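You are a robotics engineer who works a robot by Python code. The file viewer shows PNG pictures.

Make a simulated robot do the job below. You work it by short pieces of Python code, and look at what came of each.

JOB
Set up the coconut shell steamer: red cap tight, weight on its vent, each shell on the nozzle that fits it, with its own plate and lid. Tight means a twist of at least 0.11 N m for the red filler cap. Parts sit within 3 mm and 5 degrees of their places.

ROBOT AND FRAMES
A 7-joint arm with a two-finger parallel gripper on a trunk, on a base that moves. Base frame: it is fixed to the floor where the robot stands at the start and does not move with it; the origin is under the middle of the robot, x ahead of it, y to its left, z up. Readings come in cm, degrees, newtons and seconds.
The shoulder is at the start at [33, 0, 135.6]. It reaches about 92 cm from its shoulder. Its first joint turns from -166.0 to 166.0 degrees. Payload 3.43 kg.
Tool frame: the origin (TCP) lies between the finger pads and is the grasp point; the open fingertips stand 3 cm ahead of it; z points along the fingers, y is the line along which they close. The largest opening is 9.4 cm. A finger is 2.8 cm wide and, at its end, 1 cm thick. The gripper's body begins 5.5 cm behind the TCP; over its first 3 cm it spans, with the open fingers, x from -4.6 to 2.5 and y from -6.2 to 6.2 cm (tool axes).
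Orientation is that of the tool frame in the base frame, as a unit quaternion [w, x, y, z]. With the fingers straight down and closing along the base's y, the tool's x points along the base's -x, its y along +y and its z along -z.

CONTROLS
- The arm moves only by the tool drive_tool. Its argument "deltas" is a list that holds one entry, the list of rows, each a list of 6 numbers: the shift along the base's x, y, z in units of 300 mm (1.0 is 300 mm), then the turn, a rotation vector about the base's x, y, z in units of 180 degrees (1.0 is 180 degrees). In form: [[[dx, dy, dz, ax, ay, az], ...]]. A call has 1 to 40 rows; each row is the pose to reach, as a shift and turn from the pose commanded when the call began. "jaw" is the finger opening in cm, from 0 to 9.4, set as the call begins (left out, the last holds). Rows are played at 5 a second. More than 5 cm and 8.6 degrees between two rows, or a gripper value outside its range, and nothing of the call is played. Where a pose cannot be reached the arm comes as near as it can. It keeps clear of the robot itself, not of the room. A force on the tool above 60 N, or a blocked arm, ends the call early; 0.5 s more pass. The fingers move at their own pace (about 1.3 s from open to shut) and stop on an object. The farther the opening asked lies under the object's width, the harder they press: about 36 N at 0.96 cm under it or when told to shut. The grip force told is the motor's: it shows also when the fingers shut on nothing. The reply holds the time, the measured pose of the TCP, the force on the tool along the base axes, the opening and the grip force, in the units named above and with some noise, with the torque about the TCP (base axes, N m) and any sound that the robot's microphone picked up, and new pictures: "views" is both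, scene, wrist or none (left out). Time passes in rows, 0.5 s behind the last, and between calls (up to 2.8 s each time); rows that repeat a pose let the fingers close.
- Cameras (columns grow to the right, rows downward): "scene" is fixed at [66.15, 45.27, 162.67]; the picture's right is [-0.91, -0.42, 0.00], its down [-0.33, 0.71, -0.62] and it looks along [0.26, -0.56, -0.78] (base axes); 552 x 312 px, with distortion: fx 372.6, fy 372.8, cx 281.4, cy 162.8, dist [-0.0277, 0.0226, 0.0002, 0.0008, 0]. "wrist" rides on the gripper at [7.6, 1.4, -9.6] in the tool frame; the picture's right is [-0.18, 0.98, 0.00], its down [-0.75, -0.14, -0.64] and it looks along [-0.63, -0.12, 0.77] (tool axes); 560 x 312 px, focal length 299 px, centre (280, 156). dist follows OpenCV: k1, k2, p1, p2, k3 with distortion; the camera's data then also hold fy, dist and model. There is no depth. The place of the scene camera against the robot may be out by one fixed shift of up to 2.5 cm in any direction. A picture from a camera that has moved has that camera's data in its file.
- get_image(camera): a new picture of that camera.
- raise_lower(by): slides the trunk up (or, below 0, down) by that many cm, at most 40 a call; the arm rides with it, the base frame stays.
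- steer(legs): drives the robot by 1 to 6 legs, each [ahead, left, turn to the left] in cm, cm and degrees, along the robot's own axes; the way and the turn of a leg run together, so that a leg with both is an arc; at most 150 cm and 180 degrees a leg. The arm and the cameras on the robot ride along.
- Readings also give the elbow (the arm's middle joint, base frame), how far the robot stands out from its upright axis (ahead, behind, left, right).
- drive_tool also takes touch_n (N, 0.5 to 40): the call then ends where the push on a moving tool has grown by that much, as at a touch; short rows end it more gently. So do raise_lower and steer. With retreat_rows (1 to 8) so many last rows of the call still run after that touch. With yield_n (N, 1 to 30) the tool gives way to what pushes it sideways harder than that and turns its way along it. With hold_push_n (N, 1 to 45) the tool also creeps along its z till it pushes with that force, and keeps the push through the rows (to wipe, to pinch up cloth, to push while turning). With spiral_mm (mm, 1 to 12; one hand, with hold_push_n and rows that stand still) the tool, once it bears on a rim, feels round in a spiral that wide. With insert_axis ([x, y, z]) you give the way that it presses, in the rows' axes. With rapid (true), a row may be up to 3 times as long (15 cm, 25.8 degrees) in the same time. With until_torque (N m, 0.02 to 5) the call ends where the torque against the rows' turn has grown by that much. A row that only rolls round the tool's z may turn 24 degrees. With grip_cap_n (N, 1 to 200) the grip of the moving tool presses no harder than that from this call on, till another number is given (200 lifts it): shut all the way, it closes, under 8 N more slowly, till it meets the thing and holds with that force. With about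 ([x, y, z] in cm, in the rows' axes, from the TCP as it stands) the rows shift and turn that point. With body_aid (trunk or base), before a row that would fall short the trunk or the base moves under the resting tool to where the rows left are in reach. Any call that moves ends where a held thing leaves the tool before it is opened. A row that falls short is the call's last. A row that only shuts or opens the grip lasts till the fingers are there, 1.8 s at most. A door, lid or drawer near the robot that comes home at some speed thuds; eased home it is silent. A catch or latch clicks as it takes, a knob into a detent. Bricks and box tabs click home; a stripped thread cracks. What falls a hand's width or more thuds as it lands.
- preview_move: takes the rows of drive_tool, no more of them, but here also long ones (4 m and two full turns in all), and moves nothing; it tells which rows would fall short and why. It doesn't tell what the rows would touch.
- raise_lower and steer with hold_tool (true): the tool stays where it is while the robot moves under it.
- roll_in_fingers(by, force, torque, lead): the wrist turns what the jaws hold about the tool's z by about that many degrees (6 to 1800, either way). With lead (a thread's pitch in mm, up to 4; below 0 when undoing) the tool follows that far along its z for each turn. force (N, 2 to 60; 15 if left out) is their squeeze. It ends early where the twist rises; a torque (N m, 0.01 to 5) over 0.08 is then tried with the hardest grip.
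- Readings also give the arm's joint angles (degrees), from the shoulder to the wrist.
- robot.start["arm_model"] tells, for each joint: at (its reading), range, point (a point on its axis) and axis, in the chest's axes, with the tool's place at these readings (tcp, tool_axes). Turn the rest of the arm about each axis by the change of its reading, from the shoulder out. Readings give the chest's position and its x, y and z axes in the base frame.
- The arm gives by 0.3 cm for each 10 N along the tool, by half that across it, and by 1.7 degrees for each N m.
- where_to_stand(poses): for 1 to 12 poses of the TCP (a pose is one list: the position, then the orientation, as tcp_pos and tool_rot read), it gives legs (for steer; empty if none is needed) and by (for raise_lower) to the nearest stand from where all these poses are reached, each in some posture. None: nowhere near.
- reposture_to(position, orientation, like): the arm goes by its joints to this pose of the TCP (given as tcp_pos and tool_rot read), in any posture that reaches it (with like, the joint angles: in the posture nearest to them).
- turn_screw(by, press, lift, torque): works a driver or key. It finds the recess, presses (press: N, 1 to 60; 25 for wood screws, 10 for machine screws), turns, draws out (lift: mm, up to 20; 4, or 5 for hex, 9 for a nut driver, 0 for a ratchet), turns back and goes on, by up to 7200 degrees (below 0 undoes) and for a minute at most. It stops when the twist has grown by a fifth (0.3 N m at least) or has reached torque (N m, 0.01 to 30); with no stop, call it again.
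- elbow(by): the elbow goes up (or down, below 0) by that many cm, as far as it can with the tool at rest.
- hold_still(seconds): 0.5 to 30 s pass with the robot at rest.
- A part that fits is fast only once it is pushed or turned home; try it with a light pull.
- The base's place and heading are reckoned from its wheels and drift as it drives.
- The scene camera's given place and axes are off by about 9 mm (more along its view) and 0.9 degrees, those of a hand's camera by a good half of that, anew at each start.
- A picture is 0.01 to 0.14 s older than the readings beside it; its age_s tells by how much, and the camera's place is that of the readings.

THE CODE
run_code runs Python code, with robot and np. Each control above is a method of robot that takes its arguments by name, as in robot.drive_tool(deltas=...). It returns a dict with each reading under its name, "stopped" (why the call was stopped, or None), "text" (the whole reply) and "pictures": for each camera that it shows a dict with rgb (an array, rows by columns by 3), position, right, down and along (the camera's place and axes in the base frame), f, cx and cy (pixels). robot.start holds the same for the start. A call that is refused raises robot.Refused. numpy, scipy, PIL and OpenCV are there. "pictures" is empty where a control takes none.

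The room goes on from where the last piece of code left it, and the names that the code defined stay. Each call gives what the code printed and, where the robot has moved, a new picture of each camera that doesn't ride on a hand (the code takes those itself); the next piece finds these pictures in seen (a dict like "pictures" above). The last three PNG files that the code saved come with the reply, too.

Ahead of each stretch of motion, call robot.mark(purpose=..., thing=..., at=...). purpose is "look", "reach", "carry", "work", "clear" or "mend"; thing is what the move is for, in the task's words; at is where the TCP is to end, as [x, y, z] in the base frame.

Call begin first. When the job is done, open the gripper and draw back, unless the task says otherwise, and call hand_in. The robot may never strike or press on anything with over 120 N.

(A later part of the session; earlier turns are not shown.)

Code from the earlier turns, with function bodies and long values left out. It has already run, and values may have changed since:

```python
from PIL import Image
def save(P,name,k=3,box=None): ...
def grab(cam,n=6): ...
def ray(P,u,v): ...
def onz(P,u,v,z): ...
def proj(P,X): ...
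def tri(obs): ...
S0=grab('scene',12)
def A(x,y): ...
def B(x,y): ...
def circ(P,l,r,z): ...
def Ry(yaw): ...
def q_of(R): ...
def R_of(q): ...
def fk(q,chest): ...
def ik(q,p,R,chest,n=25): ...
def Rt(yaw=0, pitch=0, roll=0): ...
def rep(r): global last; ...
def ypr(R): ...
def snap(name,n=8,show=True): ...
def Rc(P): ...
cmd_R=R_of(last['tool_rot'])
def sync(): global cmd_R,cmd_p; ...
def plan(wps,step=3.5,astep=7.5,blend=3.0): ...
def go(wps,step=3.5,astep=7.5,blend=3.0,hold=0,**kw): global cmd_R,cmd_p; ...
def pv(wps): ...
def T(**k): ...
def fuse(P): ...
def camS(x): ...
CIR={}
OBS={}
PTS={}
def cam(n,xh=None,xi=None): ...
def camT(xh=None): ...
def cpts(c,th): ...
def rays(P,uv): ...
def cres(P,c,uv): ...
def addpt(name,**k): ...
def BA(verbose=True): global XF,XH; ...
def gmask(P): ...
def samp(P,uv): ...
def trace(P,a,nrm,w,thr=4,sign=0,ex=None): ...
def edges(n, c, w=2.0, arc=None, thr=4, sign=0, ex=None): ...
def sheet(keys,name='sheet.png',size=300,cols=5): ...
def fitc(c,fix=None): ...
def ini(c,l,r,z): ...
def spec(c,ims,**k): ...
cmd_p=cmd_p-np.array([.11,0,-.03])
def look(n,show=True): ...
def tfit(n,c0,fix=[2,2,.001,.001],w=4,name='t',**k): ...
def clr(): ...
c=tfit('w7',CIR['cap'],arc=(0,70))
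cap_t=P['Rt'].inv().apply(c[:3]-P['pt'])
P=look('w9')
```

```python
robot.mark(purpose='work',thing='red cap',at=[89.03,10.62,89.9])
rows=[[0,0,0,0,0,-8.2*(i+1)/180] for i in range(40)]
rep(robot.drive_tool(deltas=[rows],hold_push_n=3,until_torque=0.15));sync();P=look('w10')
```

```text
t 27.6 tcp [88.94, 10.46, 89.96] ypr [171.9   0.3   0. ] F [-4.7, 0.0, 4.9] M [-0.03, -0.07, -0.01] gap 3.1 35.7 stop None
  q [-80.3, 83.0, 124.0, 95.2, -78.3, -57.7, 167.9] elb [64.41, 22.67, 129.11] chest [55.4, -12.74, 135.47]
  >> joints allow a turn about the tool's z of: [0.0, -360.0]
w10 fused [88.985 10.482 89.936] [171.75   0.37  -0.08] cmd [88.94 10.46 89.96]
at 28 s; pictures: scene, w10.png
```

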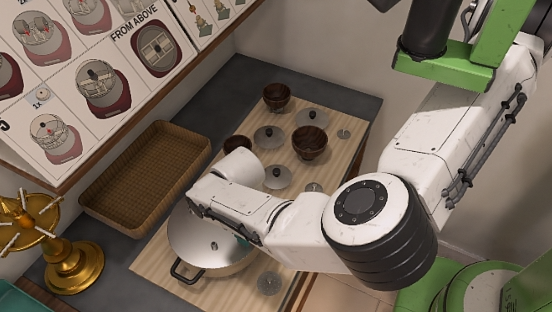

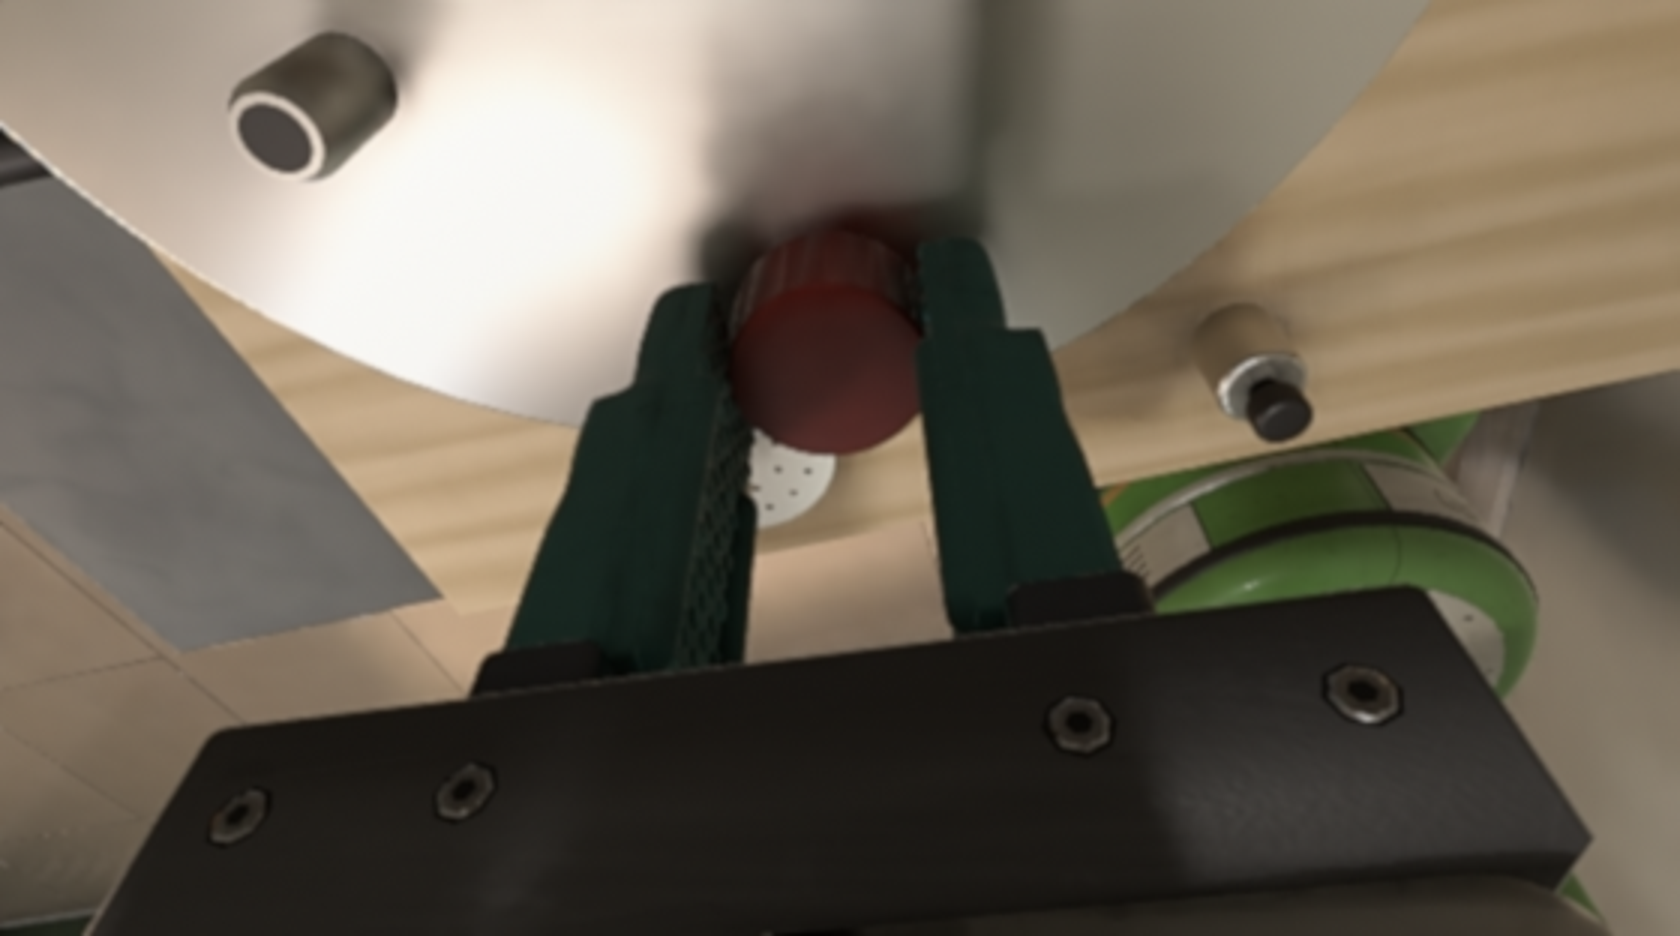

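```python
for n in('w9','w10'):
    print(n,tfit(n,CIR['nM'],sign=1,fix=[2,2,.001,1])-CIR['nM'],tfit(n,CIR['wk'],sign=1,arc=(0,90))-CIR['wk'],tfit(n,CIR['pot'],ex=lambda x,y:(x>620)&(x<930))-CIR['pot'])
    P=cam(n);c=tfit(n,np.r_[P['pt']+P['Rt'].apply(cap_t),1.582],arc=(0,60));print(c,P['Rt'].inv().apply(c[:3]-P['pt']))
clr()
```

```text
w9 [ 0.096 -0.011 -0.     0.017] [ 0.021  0.012 -0.    -0.   ] [ 0.069  0.023 -0.    -0.   ]
[89.079 10.642 88.441  1.582] [ 0.014 -0.014  1.755]
w10 [ 0.078 -0.181 -0.     0.022] [-0.164 -0.01  -0.    -0.   ] [-0.049 -0.242  0.     0.   ]
[88.986 10.501 88.181  1.582] [ 0.01  -0.016  1.756]
at 28 s; pictures: none, as the robot has not moved
```

```python
rows=[[0]*6]*3+[[0,0,0,0,0,a/180] for a in np.linspace(0,288,14)[1:]]
rep(robot.drive_tool(deltas=[rows],jaw=4.3));sync();P=look('w11')
P=cam('w11');c=tfit('w11',np.r_[P['pt'][:2],88.2,1.582],arc=(0,80));print(c,P['Rt'].inv().apply(c[:3]-P['pt']));clr()
```

```text
t 32.1 tcp [89.04, 10.52, 90.0] ypr [100.3   0.2  -0. ] F [-0.3, 0.5, -0.1] M [0.0, -0.01, 0.02] gap 4.27 0.1 stop None
  q [-96.2, 47.8, 91.7, 98.3, -47.7, -94.3, -101.4] elb [56.25, 14.78, 110.64] chest [55.43, -12.73, 135.43]
  >> joints allow a turn about the tool's z of: [290.0, -100.0]
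w11 fused [89.061 10.505 89.936] [100.32   0.16  -0.03] cmd [89.04 10.52 90.  ]
[89.009 10.655 88.2    1.582] [-0.152  0.026  1.737]
at 32 s; pictures: scene, w11.png
```

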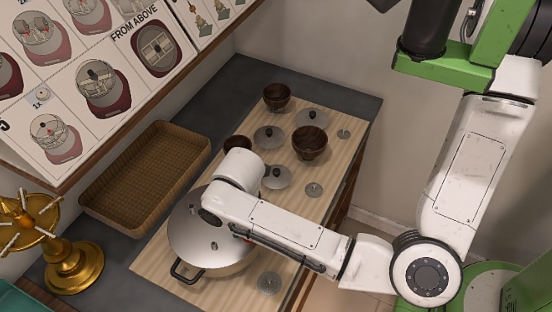

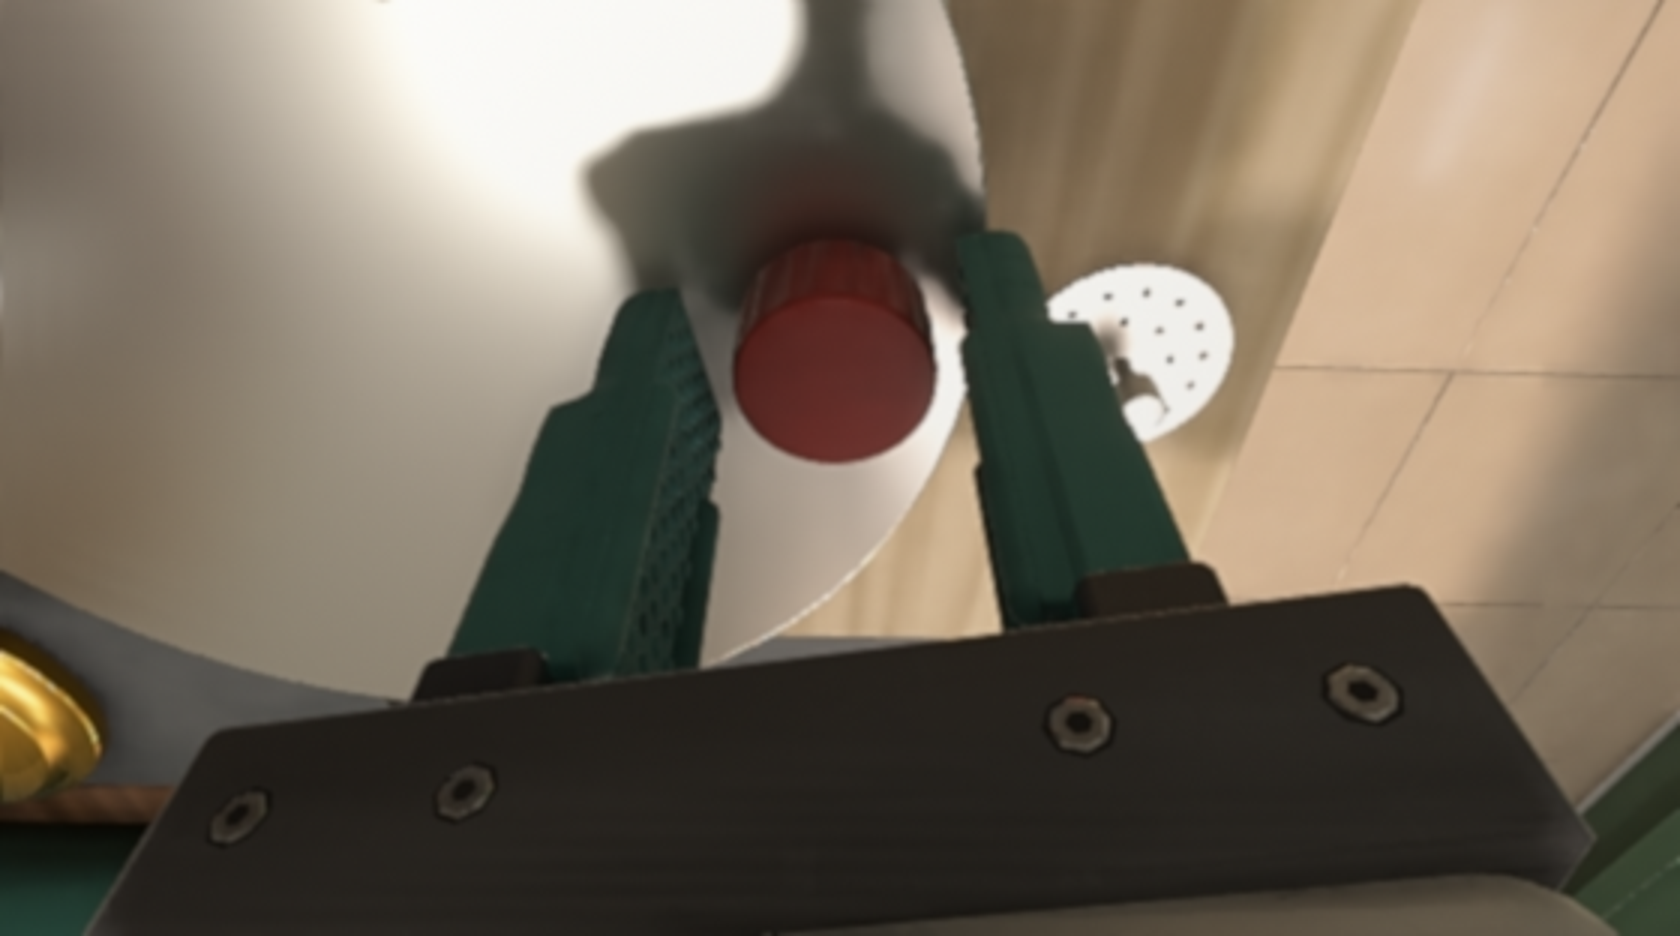

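```python
go([(cmd_p+[-.04,.13,0],None)],jaw=0,hold=3)
rows=[[0,0,0,0,0,-7*(i+1)/180] for i in range(40)]
rep(robot.drive_tool(deltas=[rows],hold_push_n=3,until_torque=0.15));sync();P=look('w12')
```

```text
t 33.2 tcp [89.05, 10.61, 89.9] ypr [100.    0.2   0.1] F [-1.8, 1.0, 0.0] M [-0.02, 0.04, 0.01] gap 3.09 36.1 stop None
  q [-96.2, 47.9, 91.7, 98.3, -47.8, -94.5, -101.2] elb [55.81, 15.12, 110.55] chest [55.42, -12.73, 135.43]
  >> mean force: [-1.94, 0.66, 0.96]
  >> joints allow a turn about the tool's z of: [290.0, -100.0]
t 41.7 tcp [88.79, 10.48, 89.6] ypr [179.9   0.5   0.1] F [-4.8, -1.1, 1.9] M [-0.09, 0.18, 0.03] gap 3.09 36.1 stop None
  q [-82.7, 79.6, 120.6, 95.1, -75.5, -61.4, 161.2] elb [63.26, 22.63, 126.75] chest [55.41, -12.74, 135.43]
  >> joints allow a turn about the tool's z of: [10.0, -360.0]
w12 fused [88.933 10.496 89.626] [179.89   0.4    0.14] cmd [88.79 10.48 89.6 ]
at 42 s; pictures: scene, w12.png
```

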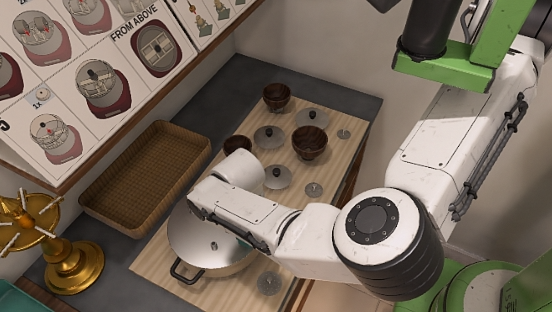

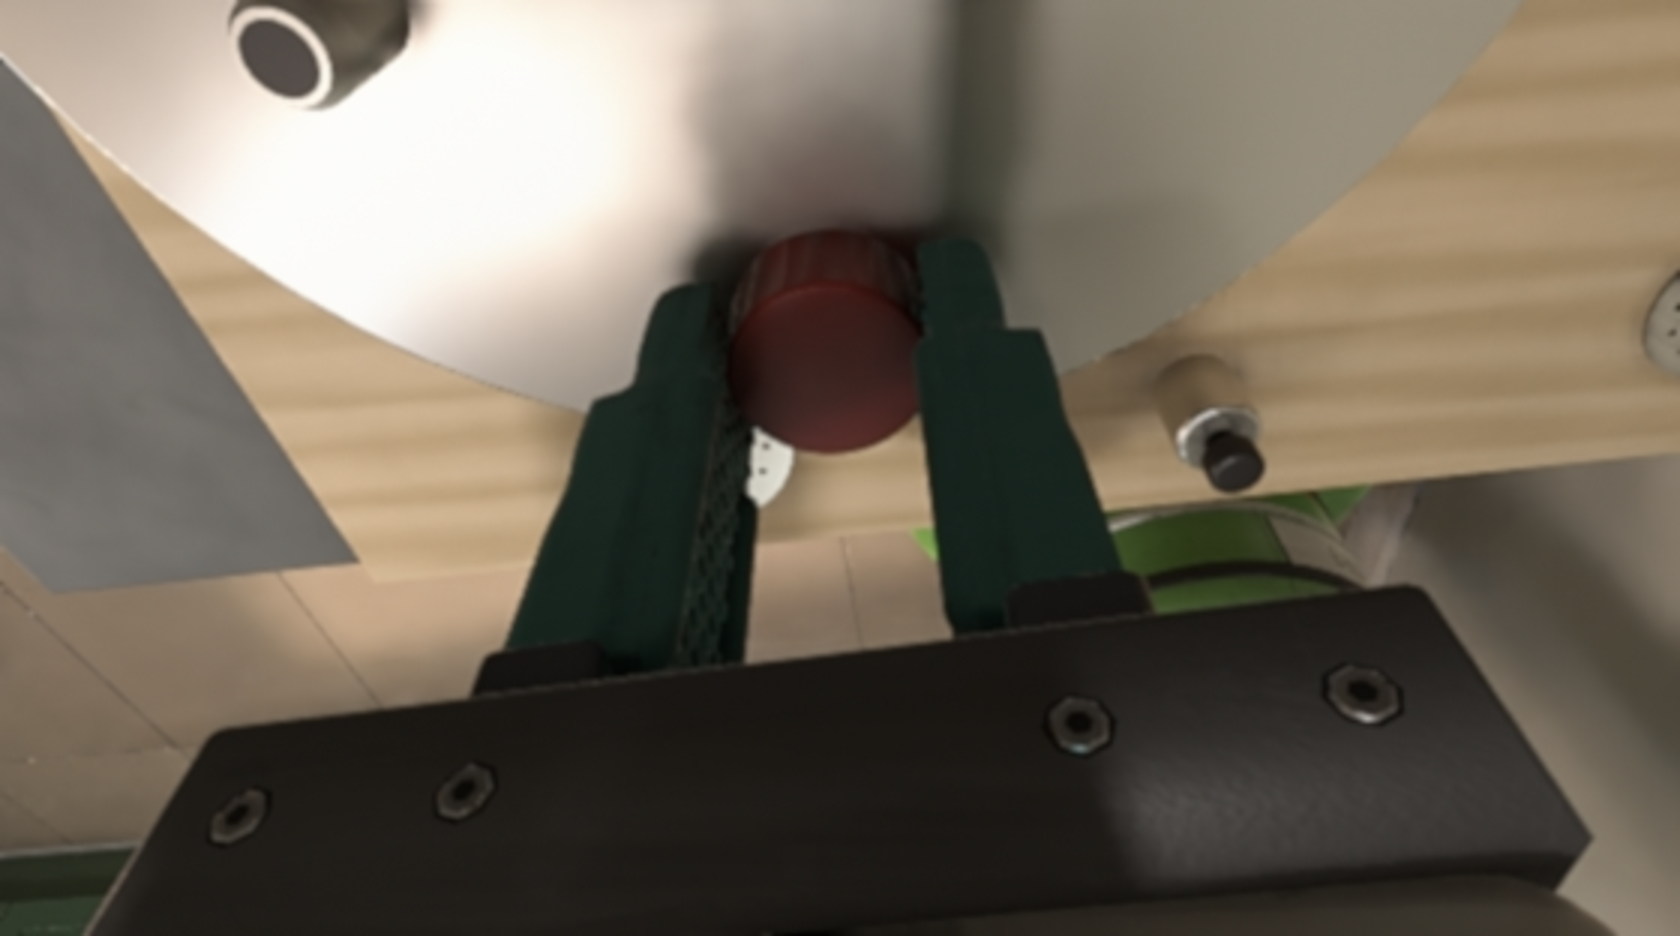

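```python
rows=[[0]*6]*3+[[0,0,0,0,0,a/180] for a in np.linspace(0,240,12)[1:]]
rep(robot.drive_tool(deltas=[rows],jaw=4.3));sync();P=look('w13')
P=cam('w13');c=tfit('w13',np.r_[P['pt'][:2],87.9,1.582],arc=(0,80));print(c,P['Rt'].inv().apply(c[:3]-P['pt']));clr()
```

```text
t 46.0 tcp [89.01, 10.78, 89.68] ypr [60.   0.1 -0.1] F [-0.4, 0.6, 0.7] M [-0.02, -0.02, 0.01] gap 4.29 0.1 stop None
  q [-96.3, 48.4, 92.4, 97.9, -48.4, -93.3, -61.1] elb [56.44, 14.96, 110.54] chest [55.43, -12.73, 135.47]
  >> joints allow a turn about the tool's z of: [250.0, -140.0]
w13 fused [89.017 10.769 89.614] [59.97  0.1  -0.15] cmd [89.01 10.78 89.68]
[89.019 10.696 87.9    1.582] [ 0.064 -0.034  1.714]
at 46 s; pictures: scene, w13.png
```

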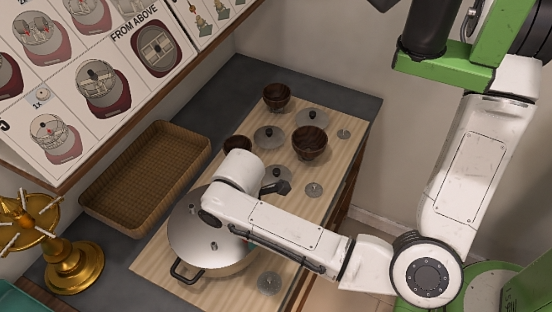

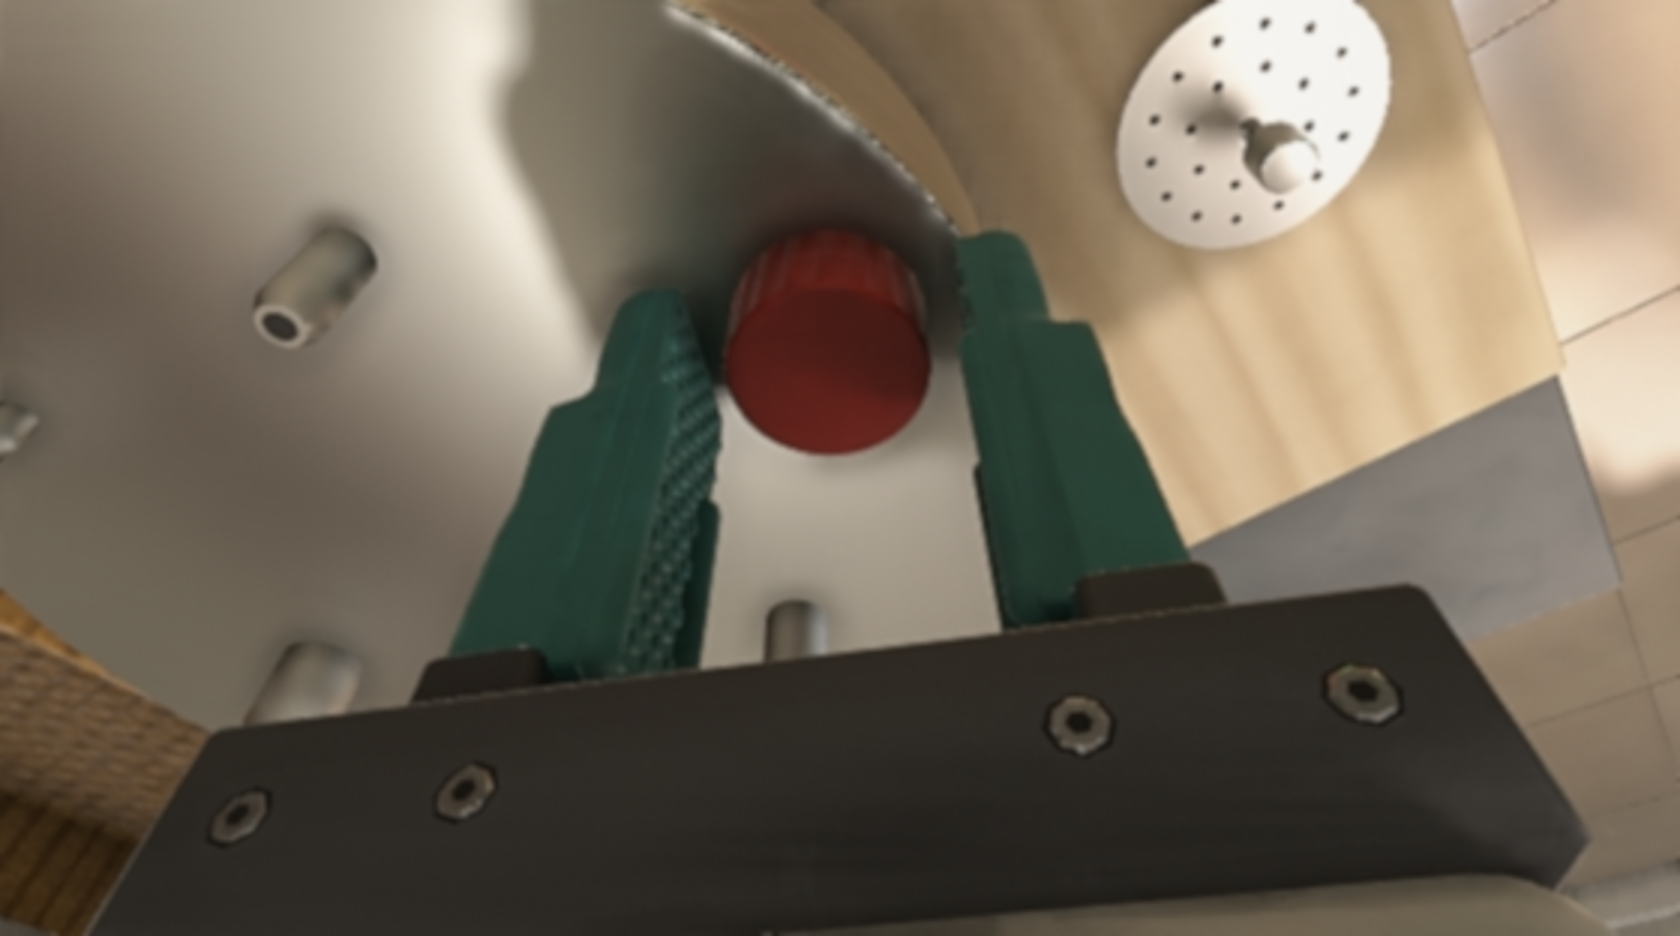

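```python
go([(cmd_p+[-.03,-.08,0],None)],jaw=0,hold=3)
rows=[[0,0,0,0,0,-4.5*(i+1)/180] for i in range(40)]
rep(robot.drive_tool(deltas=[rows],hold_push_n=3,until_torque=0.15));sync();P=look('w14')
```

```text
t 48.2 tcp [89.08, 10.52, 89.64] ypr [60.   0.  -0.2] F [0.4, -1.9, -1.0] M [0.02, 0.05, -0.02] gap 3.07 36.0 stop None
  q [-96.3, 48.2, 92.5, 97.9, -48.4, -93.3, -61.2] elb [55.76, 15.1, 110.71] chest [55.44, -12.74, 135.46]
  >> mean force: [-0.41, -0.57, -0.04]
  >> joints allow a turn about the tool's z of: [250.0, -140.0]
t 53.7 tcp [88.92, 10.64, 89.58] ypr [-41.3   0.2   0.3] F [0.4, -1.3, 1.0] M [0.0, -0.01, -0.15] gap 3.07 35.4 stop stopped in row 23: the torque grew by the amount asked; the commanded pose is now the measured one
  q [-91.5, 63.5, 105.5, 96.4, -61.2, -78.8, 29.8] elb [58.09, 20.0, 117.86] chest [55.43, -12.73, 135.46]
  >> joints allow a turn about the tool's z of: [150.0, -240.0]
  >> stopped in row 23: the torque grew by the amount asked; the commanded pose is now the measured one
w14 fused [89.003 10.716 89.545] [-41.25   0.27   0.31] cmd [88.92 10.64 89.58]
at 54 s; pictures: scene, w14.png
```

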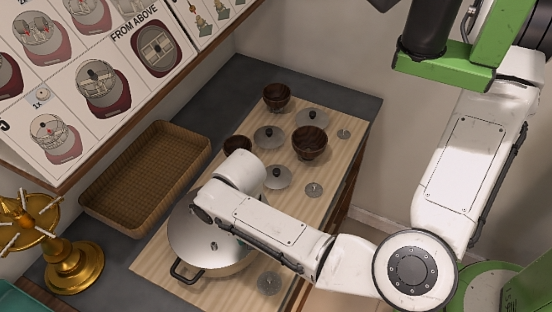

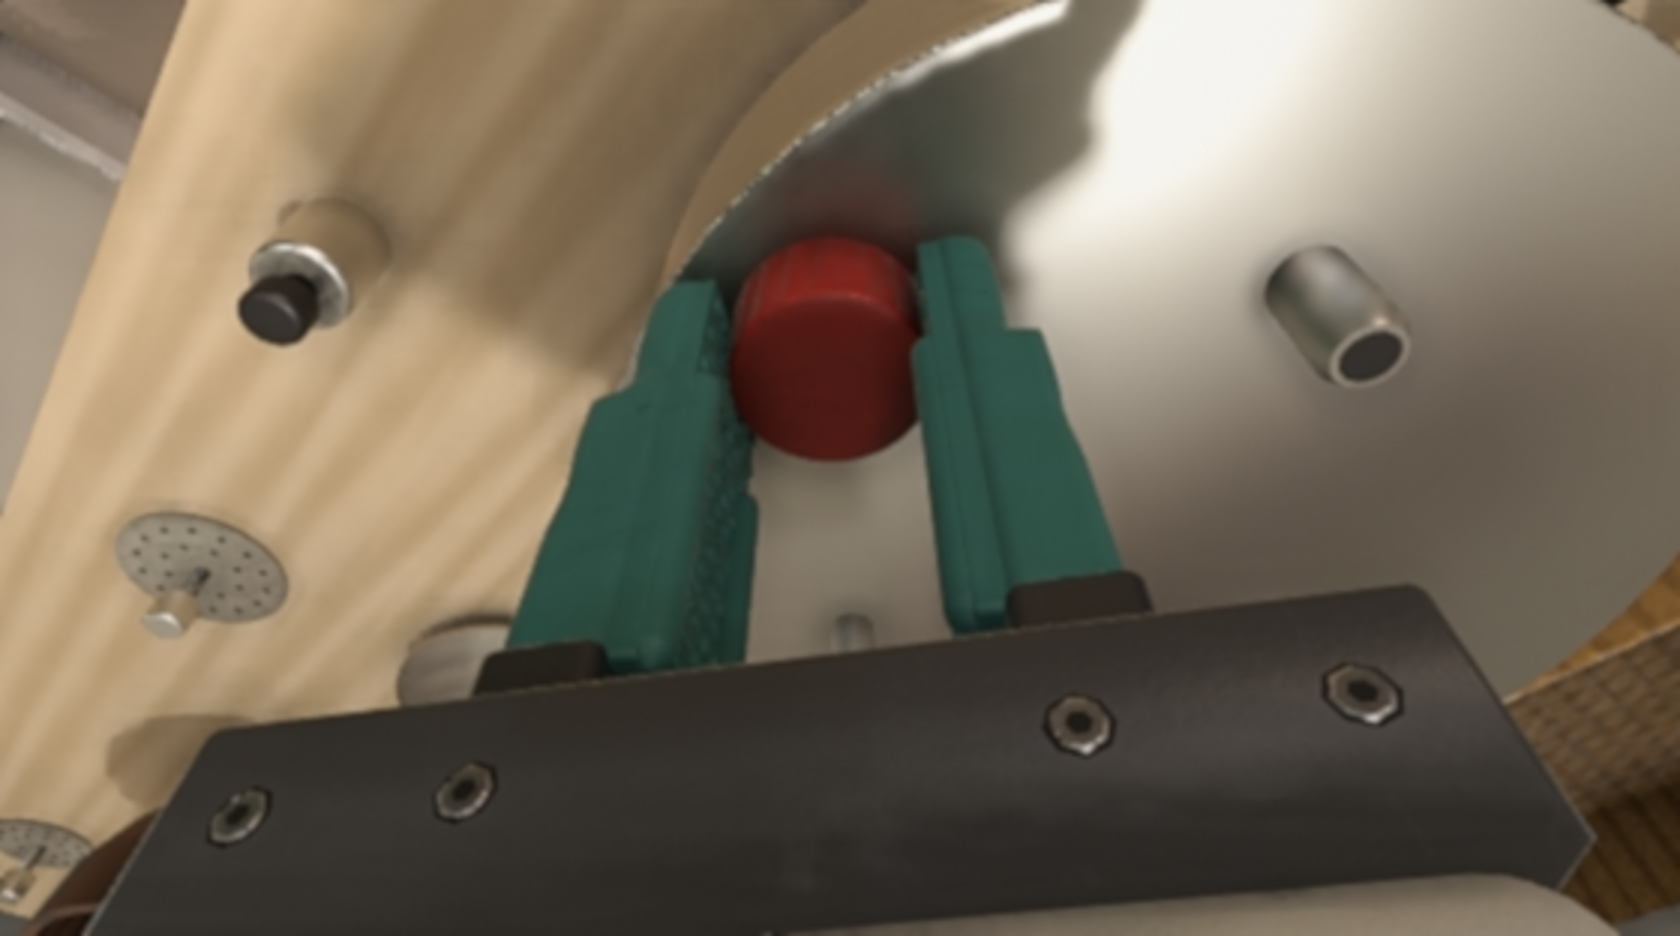

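```python
n='w14';print(n,tfit(n,CIR['nM'],sign=1,fix=[2,2,.001,1])-CIR['nM'],tfit(n,CIR['wk'],sign=1,arc=(0,90))-CIR['wk'],tfit(n,CIR['plM'])-CIR['plM']);clr()
rep(robot.hold_still(seconds=0.5));
```

```text
w14 [0.051 0.067 0.    0.02 ] [-0.066  0.038 -0.    -0.   ] [-0.068  0.126  0.     0.001]
t 54.2 tcp [88.92, 10.64, 89.58] ypr [-41.1   0.2   0.3] F [-0.5, -1.4, 1.7] M [0.04, 0.01, -0.17] gap 3.07 36.1 stop None
  q [-91.5, 63.5, 105.5, 96.4, -61.2, -78.8, 29.7] elb [58.09, 20.0, 117.86] chest [55.43, -12.74, 135.47]
  >> mean force: [-0.95, -1.14, 0.87]
at 54 s; pictures: scene
```

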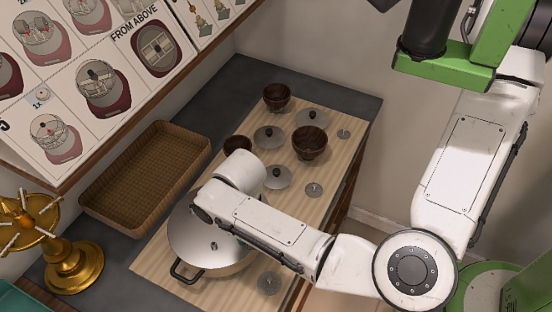

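```python
rows=[[0,0,0,0,0,-a/180] for a in (.25,.5,.75,.9,.9)]
rep(robot.drive_tool(deltas=[rows]));
```

```text
t 55.7 tcp [88.92, 10.64, 89.58] ypr [-41.5   0.4   0.3] F [-1.4, -0.6, 4.6] M [-0.03, -0.02, 0.08] gap 3.07 36.1 stop None
  q [-91.5, 63.5, 105.5, 96.3, -61.3, -78.7, 30.2] elb [58.09, 20.0, 117.86] chest [55.42, -12.74, 135.47]
  >> joints allow a turn about the tool's z of: [150.0, -250.0]
at 56 s; pictures: scene
```

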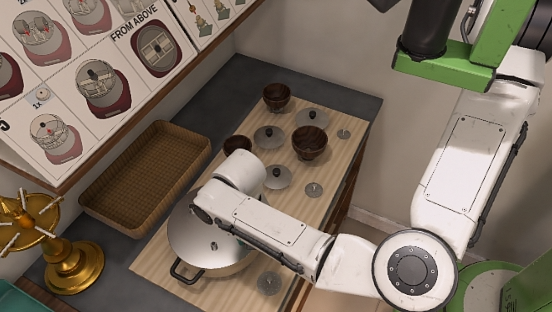

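```python
rows=[[0,0,0,0,0,-a/180] for a in (.3,.6,.6)]
rep(robot.drive_tool(deltas=[rows]));
```

```text
t 56.4 tcp [88.92, 10.65, 89.58] ypr [-41.8   0.3   0.1] F [-1.4, -1.4, 3.8] M [-0.03, -0.01, 0.14] gap 3.07 35.8 stop None
  q [-91.5, 63.5, 105.5, 96.3, -61.4, -78.7, 30.5] elb [58.09, 20.0, 117.86] chest [55.42, -12.74, 135.47]
  >> joints allow a turn about the tool's z of: [150.0, -250.0]
at 56 s; pictures: scene
```

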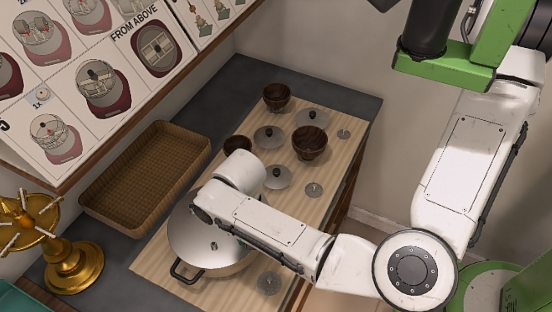

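```python
rows=[[0,0,0,0,0,-a/180] for a in (.35,.7,.7)]
rep(robot.drive_tool(deltas=[rows]));
```

```text
t 57.1 tcp [88.93, 10.65, 89.58] ypr [-42.6   0.4   0.2] F [-1.2, -0.7, 3.5] M [-0.05, 0.03, 0.17] gap 3.07 36.3 stop None
  q [-91.4, 63.6, 105.6, 96.2, -61.6, -78.5, 31.5] elb [58.34, 19.75, 117.99] chest [55.42, -12.74, 135.47]
  >> joints allow a turn about the tool's z of: [150.0, -250.0]
at 57 s; pictures: scene
```

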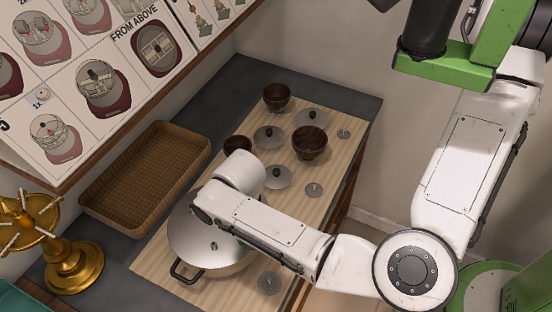

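```python
sync();S=cam('S0')
cz=78.1
c=onz(S,150+692/8,424/8,cz);w=onz(S,1130/3,290/3,cz);b=onz(S,660/8,100+900/8,cz);print('corner',c,'right wall',w,'back wall',b)
# shelf lower front edge, extended to the shadow line on the right wall
e1=np.array([495/8,100+770/8]);e2=np.array([150+920/8,0])
for z in (106,108,110,112,114,116):
    a=onz(S,*e1,z);bb=onz(S,*e2,z);X=a+(bb-a)*(c[1]-a[1])/(bb[1]-a[1]);print(z,a,bb,proj(S,X), 'thick px/cm',np.linalg.norm(proj(S,a)-proj(S,a+[0,0,1])).round(2))
print('shadow',150+1040/8,530/8,150+1090/8,0)
print('forearm end',[onz(S,187,203,z) for z in (108,110,113)])
save(seen['scene'],'a.png',6,(150,140,350,290))
```

```text
corner [131.02 -59.87  78.1 ] right wall [ 75.624 -57.477  78.1  ] back wall [135.121  18.905  78.1  ]
106 [118.609  25.855 106.   ] [114.732 -53.21  106.   ] [[275.173  -9.74 ]] thick px/cm 3.92
108 [116.79   26.472 108.   ] [113.048 -49.847 108.   ] [[280.569 -14.895]] thick px/cm 4.06
110 [114.97  27.09 110.  ] [111.363 -46.483 110.   ] [[286.159 -20.233]] thick px/cm 4.22
112 [113.151  27.708 112.   ] [109.678 -43.12  112.   ] [[291.954 -25.766]] thick px/cm 4.38
114 [111.332  28.325 114.   ] [107.993 -39.756 114.   ] [[297.965 -31.504]] thick px/cm 4.56
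116 [109.512  28.943 116.   ] [106.309 -36.393 116.   ] [[304.205 -37.46 ]] thick px/cm 4.76
shadow 280.0 66.25 286.25 0
forearm end [array([ 95.509,  18.491, 108.   ]), array([ 94.455,  19.396, 110.   ]), array([ 92.875,  20.753, 113.   ])]
at 57 s; pictures: a.png
```

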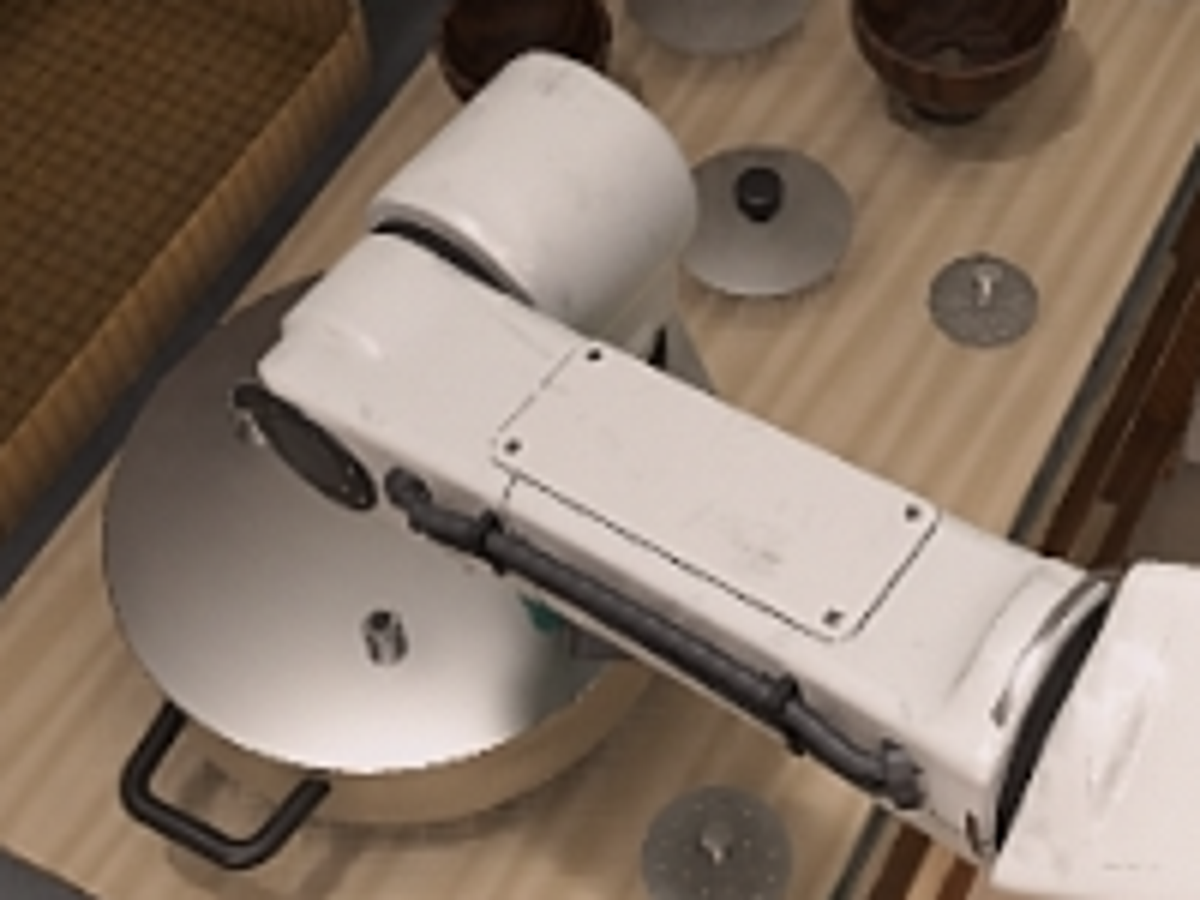

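```python
def go(wps,step=3.5,astep=7.5,blend=3.0,hold=0,wait=0,**kw):
    global cmd_p,cmd_R
    rows,p,R=plan(wps,step,astep,blend);rows=[[0.]*6]*wait+rows+[rows[-1]]*hold
    r=rep(robot.drive_tool(deltas=[rows],**kw))
    if r['stopped'] or np.linalg.norm(np.array(r['tcp_pos'])-p)>0.5 or 'hold_push_n' in kw or 'yield_n' in kw: sync();print('  (synced)')
    else: cmd_p,cmd_R=p,R
    return r
robot.mark(purpose='reach',thing='weight',at=[80.35,1.92,83.0])
go([((88.93,10.65,93.2),Rt(-38,2)),((82,3.5,92),Rt(-8,13)),((80.35,1.92,87.5),Rt(0,15))],jaw=4.4,wait=3,blend=2);P=look('w15')
print(tfit('w15',CIR['wk'],sign=1,arc=(0,90)),CIR['wk']);clr()
```

```text
t 60.6 tcp [80.45, 1.9, 87.46] ypr [-0.1 14.9  0.1] F [0.2, 0.2, -0.2] M [0.03, 0.0, -0.02] gap 4.49 0.0 stop None
  q [-120.7, 51.8, 120.9, 121.7, -39.0, -74.4, -12.8] elb [43.95, 13.04, 110.88] chest [55.43, -12.73, 135.47]
  >> joints allow a turn about the tool's z of: [120.0, -190.0]
w15 fused [80.463  1.936 87.469] [-0.15 14.95  0.07] cmd [80.35  1.92 87.5 ]
[80.931  1.919 82.727  0.672] [80.931  1.919 82.727  0.672]
at 61 s; pictures: scene, w15.png
```

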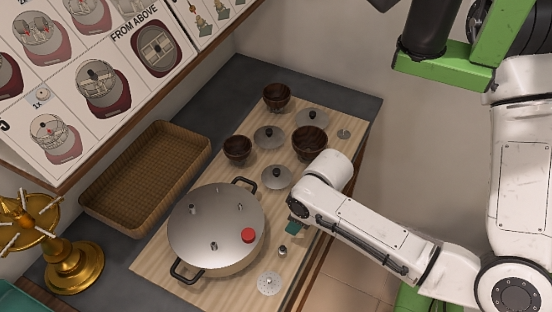

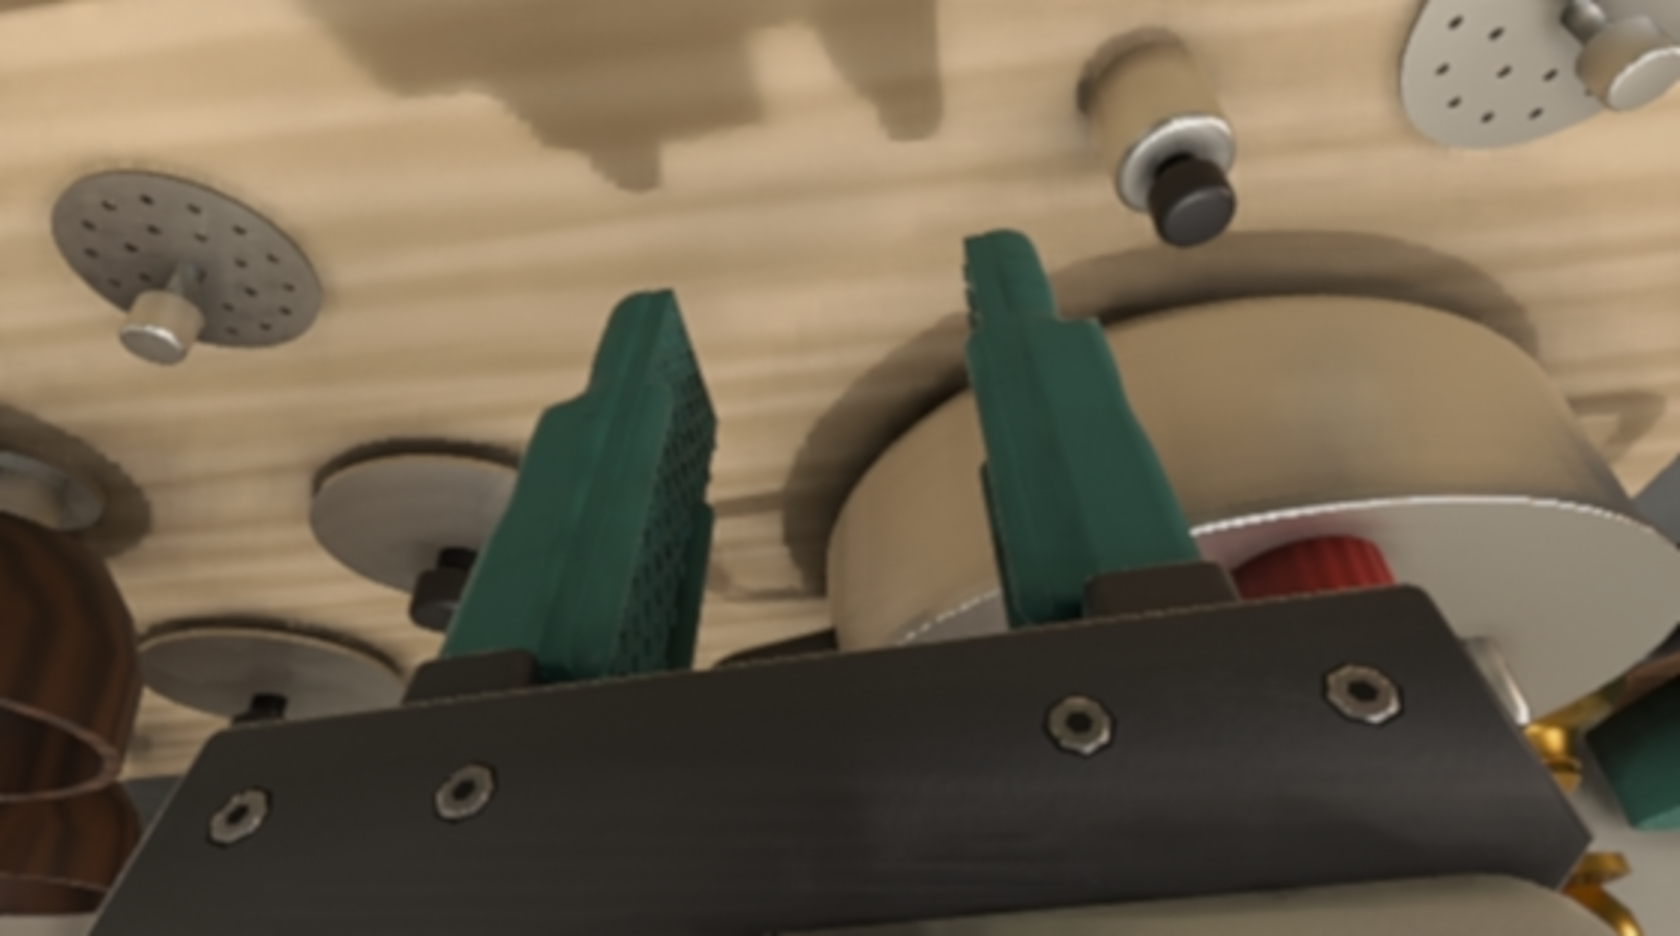

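```python
P=cam('w15');c0=onz(P,1199/3,214/3,82.78);print(c0)
c=tfit('w15',np.r_[c0[:2],82.727,.672],sign=1,arc=(0,90));print(c);sheet([('w15','t')],size=500,cols=1);wk2=c.copy()
print(tfit('w15',CIR['plM'],arc=(0,130),ex=lambda x,y:(x<215)&(y>285))-CIR['plM'],tfit('w15',CIR['plL'])-CIR['plL'],tfit('w15',CIR['pot'])-CIR['pot']);clr()
def scenediff(ref=None,name='d.png'):
    S1=grab('scene',8);ref=S0 if ref is None else ref
    a=ref['rgb'][70:312,150:380];b=S1['rgb'][70:312,150:380];d=np.clip(abs(a.astype(int)-b)*4,0,255).astype(np.uint8)
    im=Image.fromarray(np.hstack([b,d]));im.resize((im.width*4,im.height*4),Image.BICUBIC).save(name);return S1
S1=scenediff()
```

```text
[81.613  8.451 82.78 ]
[81.721  8.431 82.727  0.672]
[ 0.06  -0.018  0.     0.   ] [ 0.094  0.101 -0.    -0.   ] [ 0.112  0.13  -0.    -0.   ]
at 61 s; pictures: sheet.png, d.png
```

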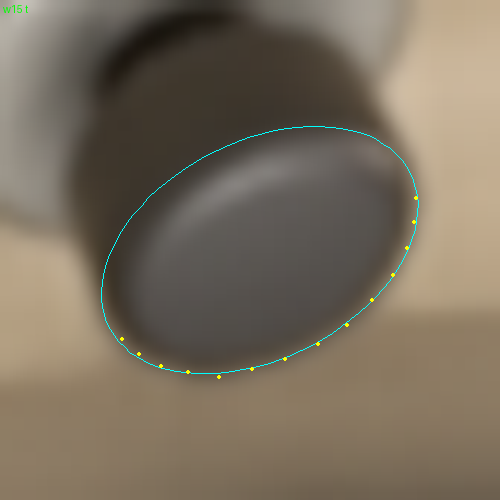

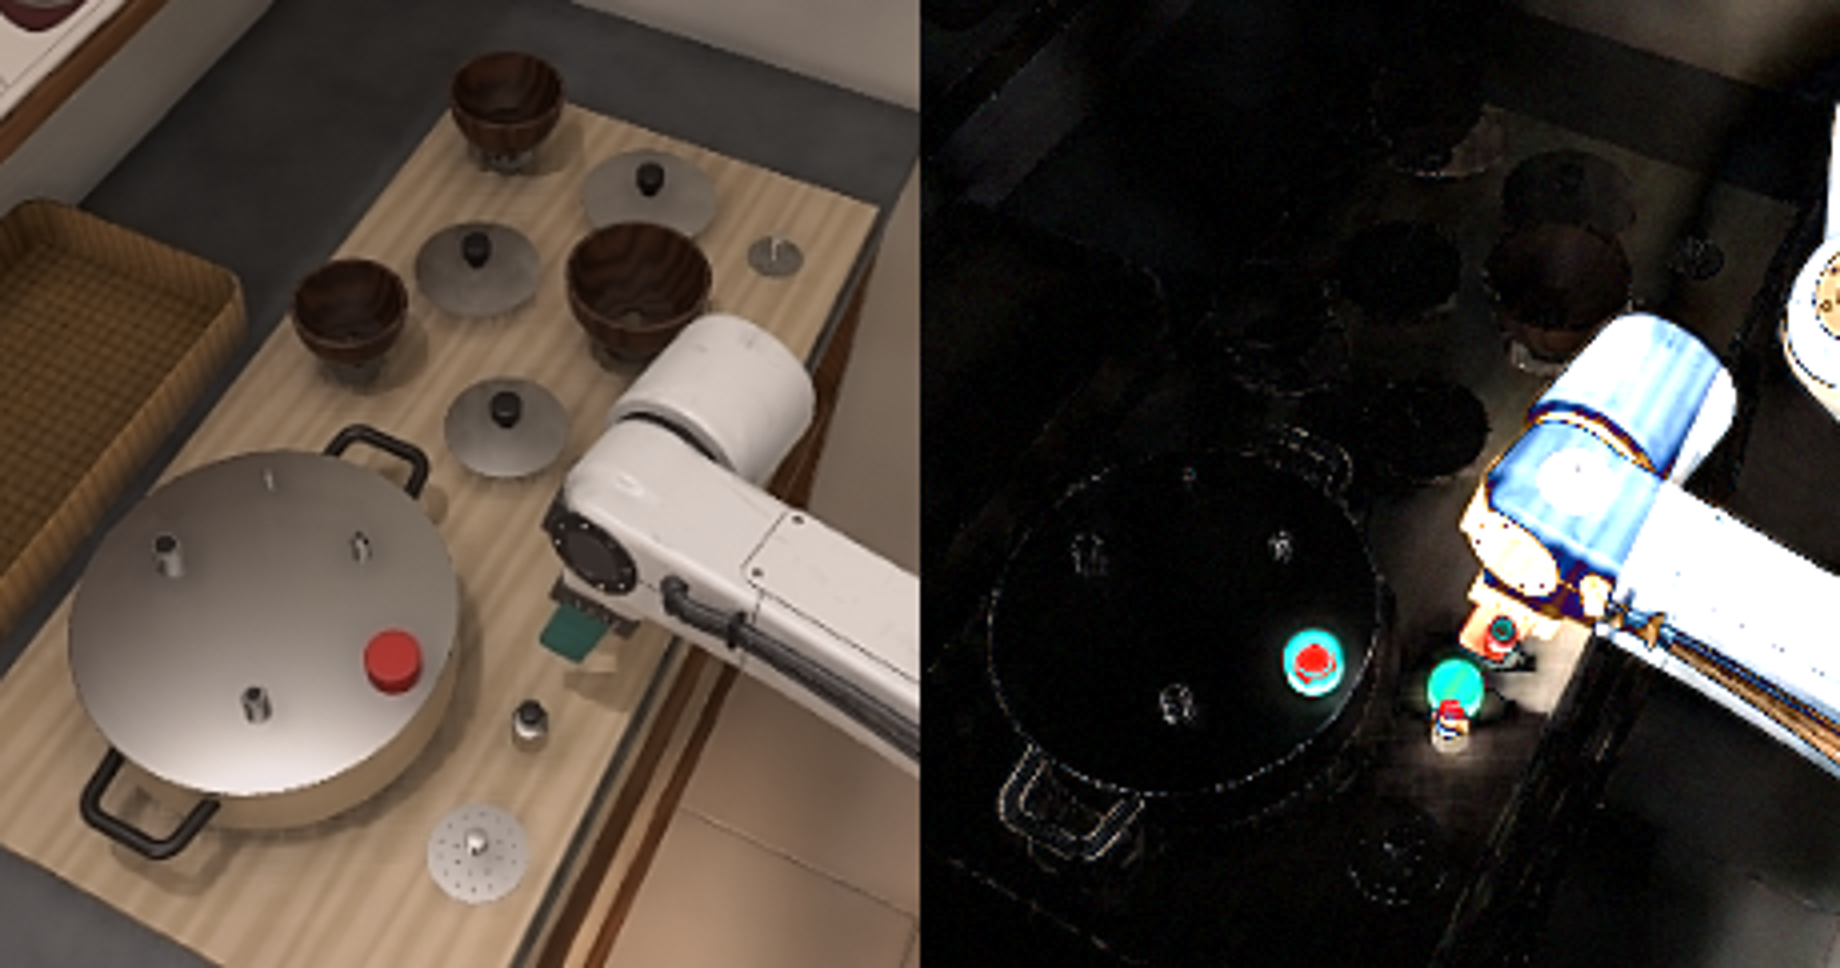

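```python
robot.mark(purpose='reach',thing='weight',at=[81.05,8.4,83.0])
go([((81.03,8.40,87.0),Rt(0,15))]);P=look('w16')
print(tfit('w16',wk2,sign=1,arc=(0,90)));clr()
```

```text
t 61.8 tcp [80.98, 8.5, 87.1] ypr [-0.1 14.8  0. ] F [0.0, -0.2, 0.8] M [-0.02, 0.01, 0.0] gap 4.49 0.0 stop None
  q [-119.5, 55.3, 116.1, 113.1, -46.8, -68.9, -4.3] elb [43.78, 14.51, 113.11] chest [55.42, -12.74, 135.47]
  >> joints allow a turn about the tool's z of: [120.0, -200.0]
w16 fused [81.014  8.509 87.024] [-0.17 14.82 -0.01] cmd [81.03  8.4  87.  ]
[81.721  8.431 82.727  0.672]
at 62 s; pictures: scene, w16.png
```

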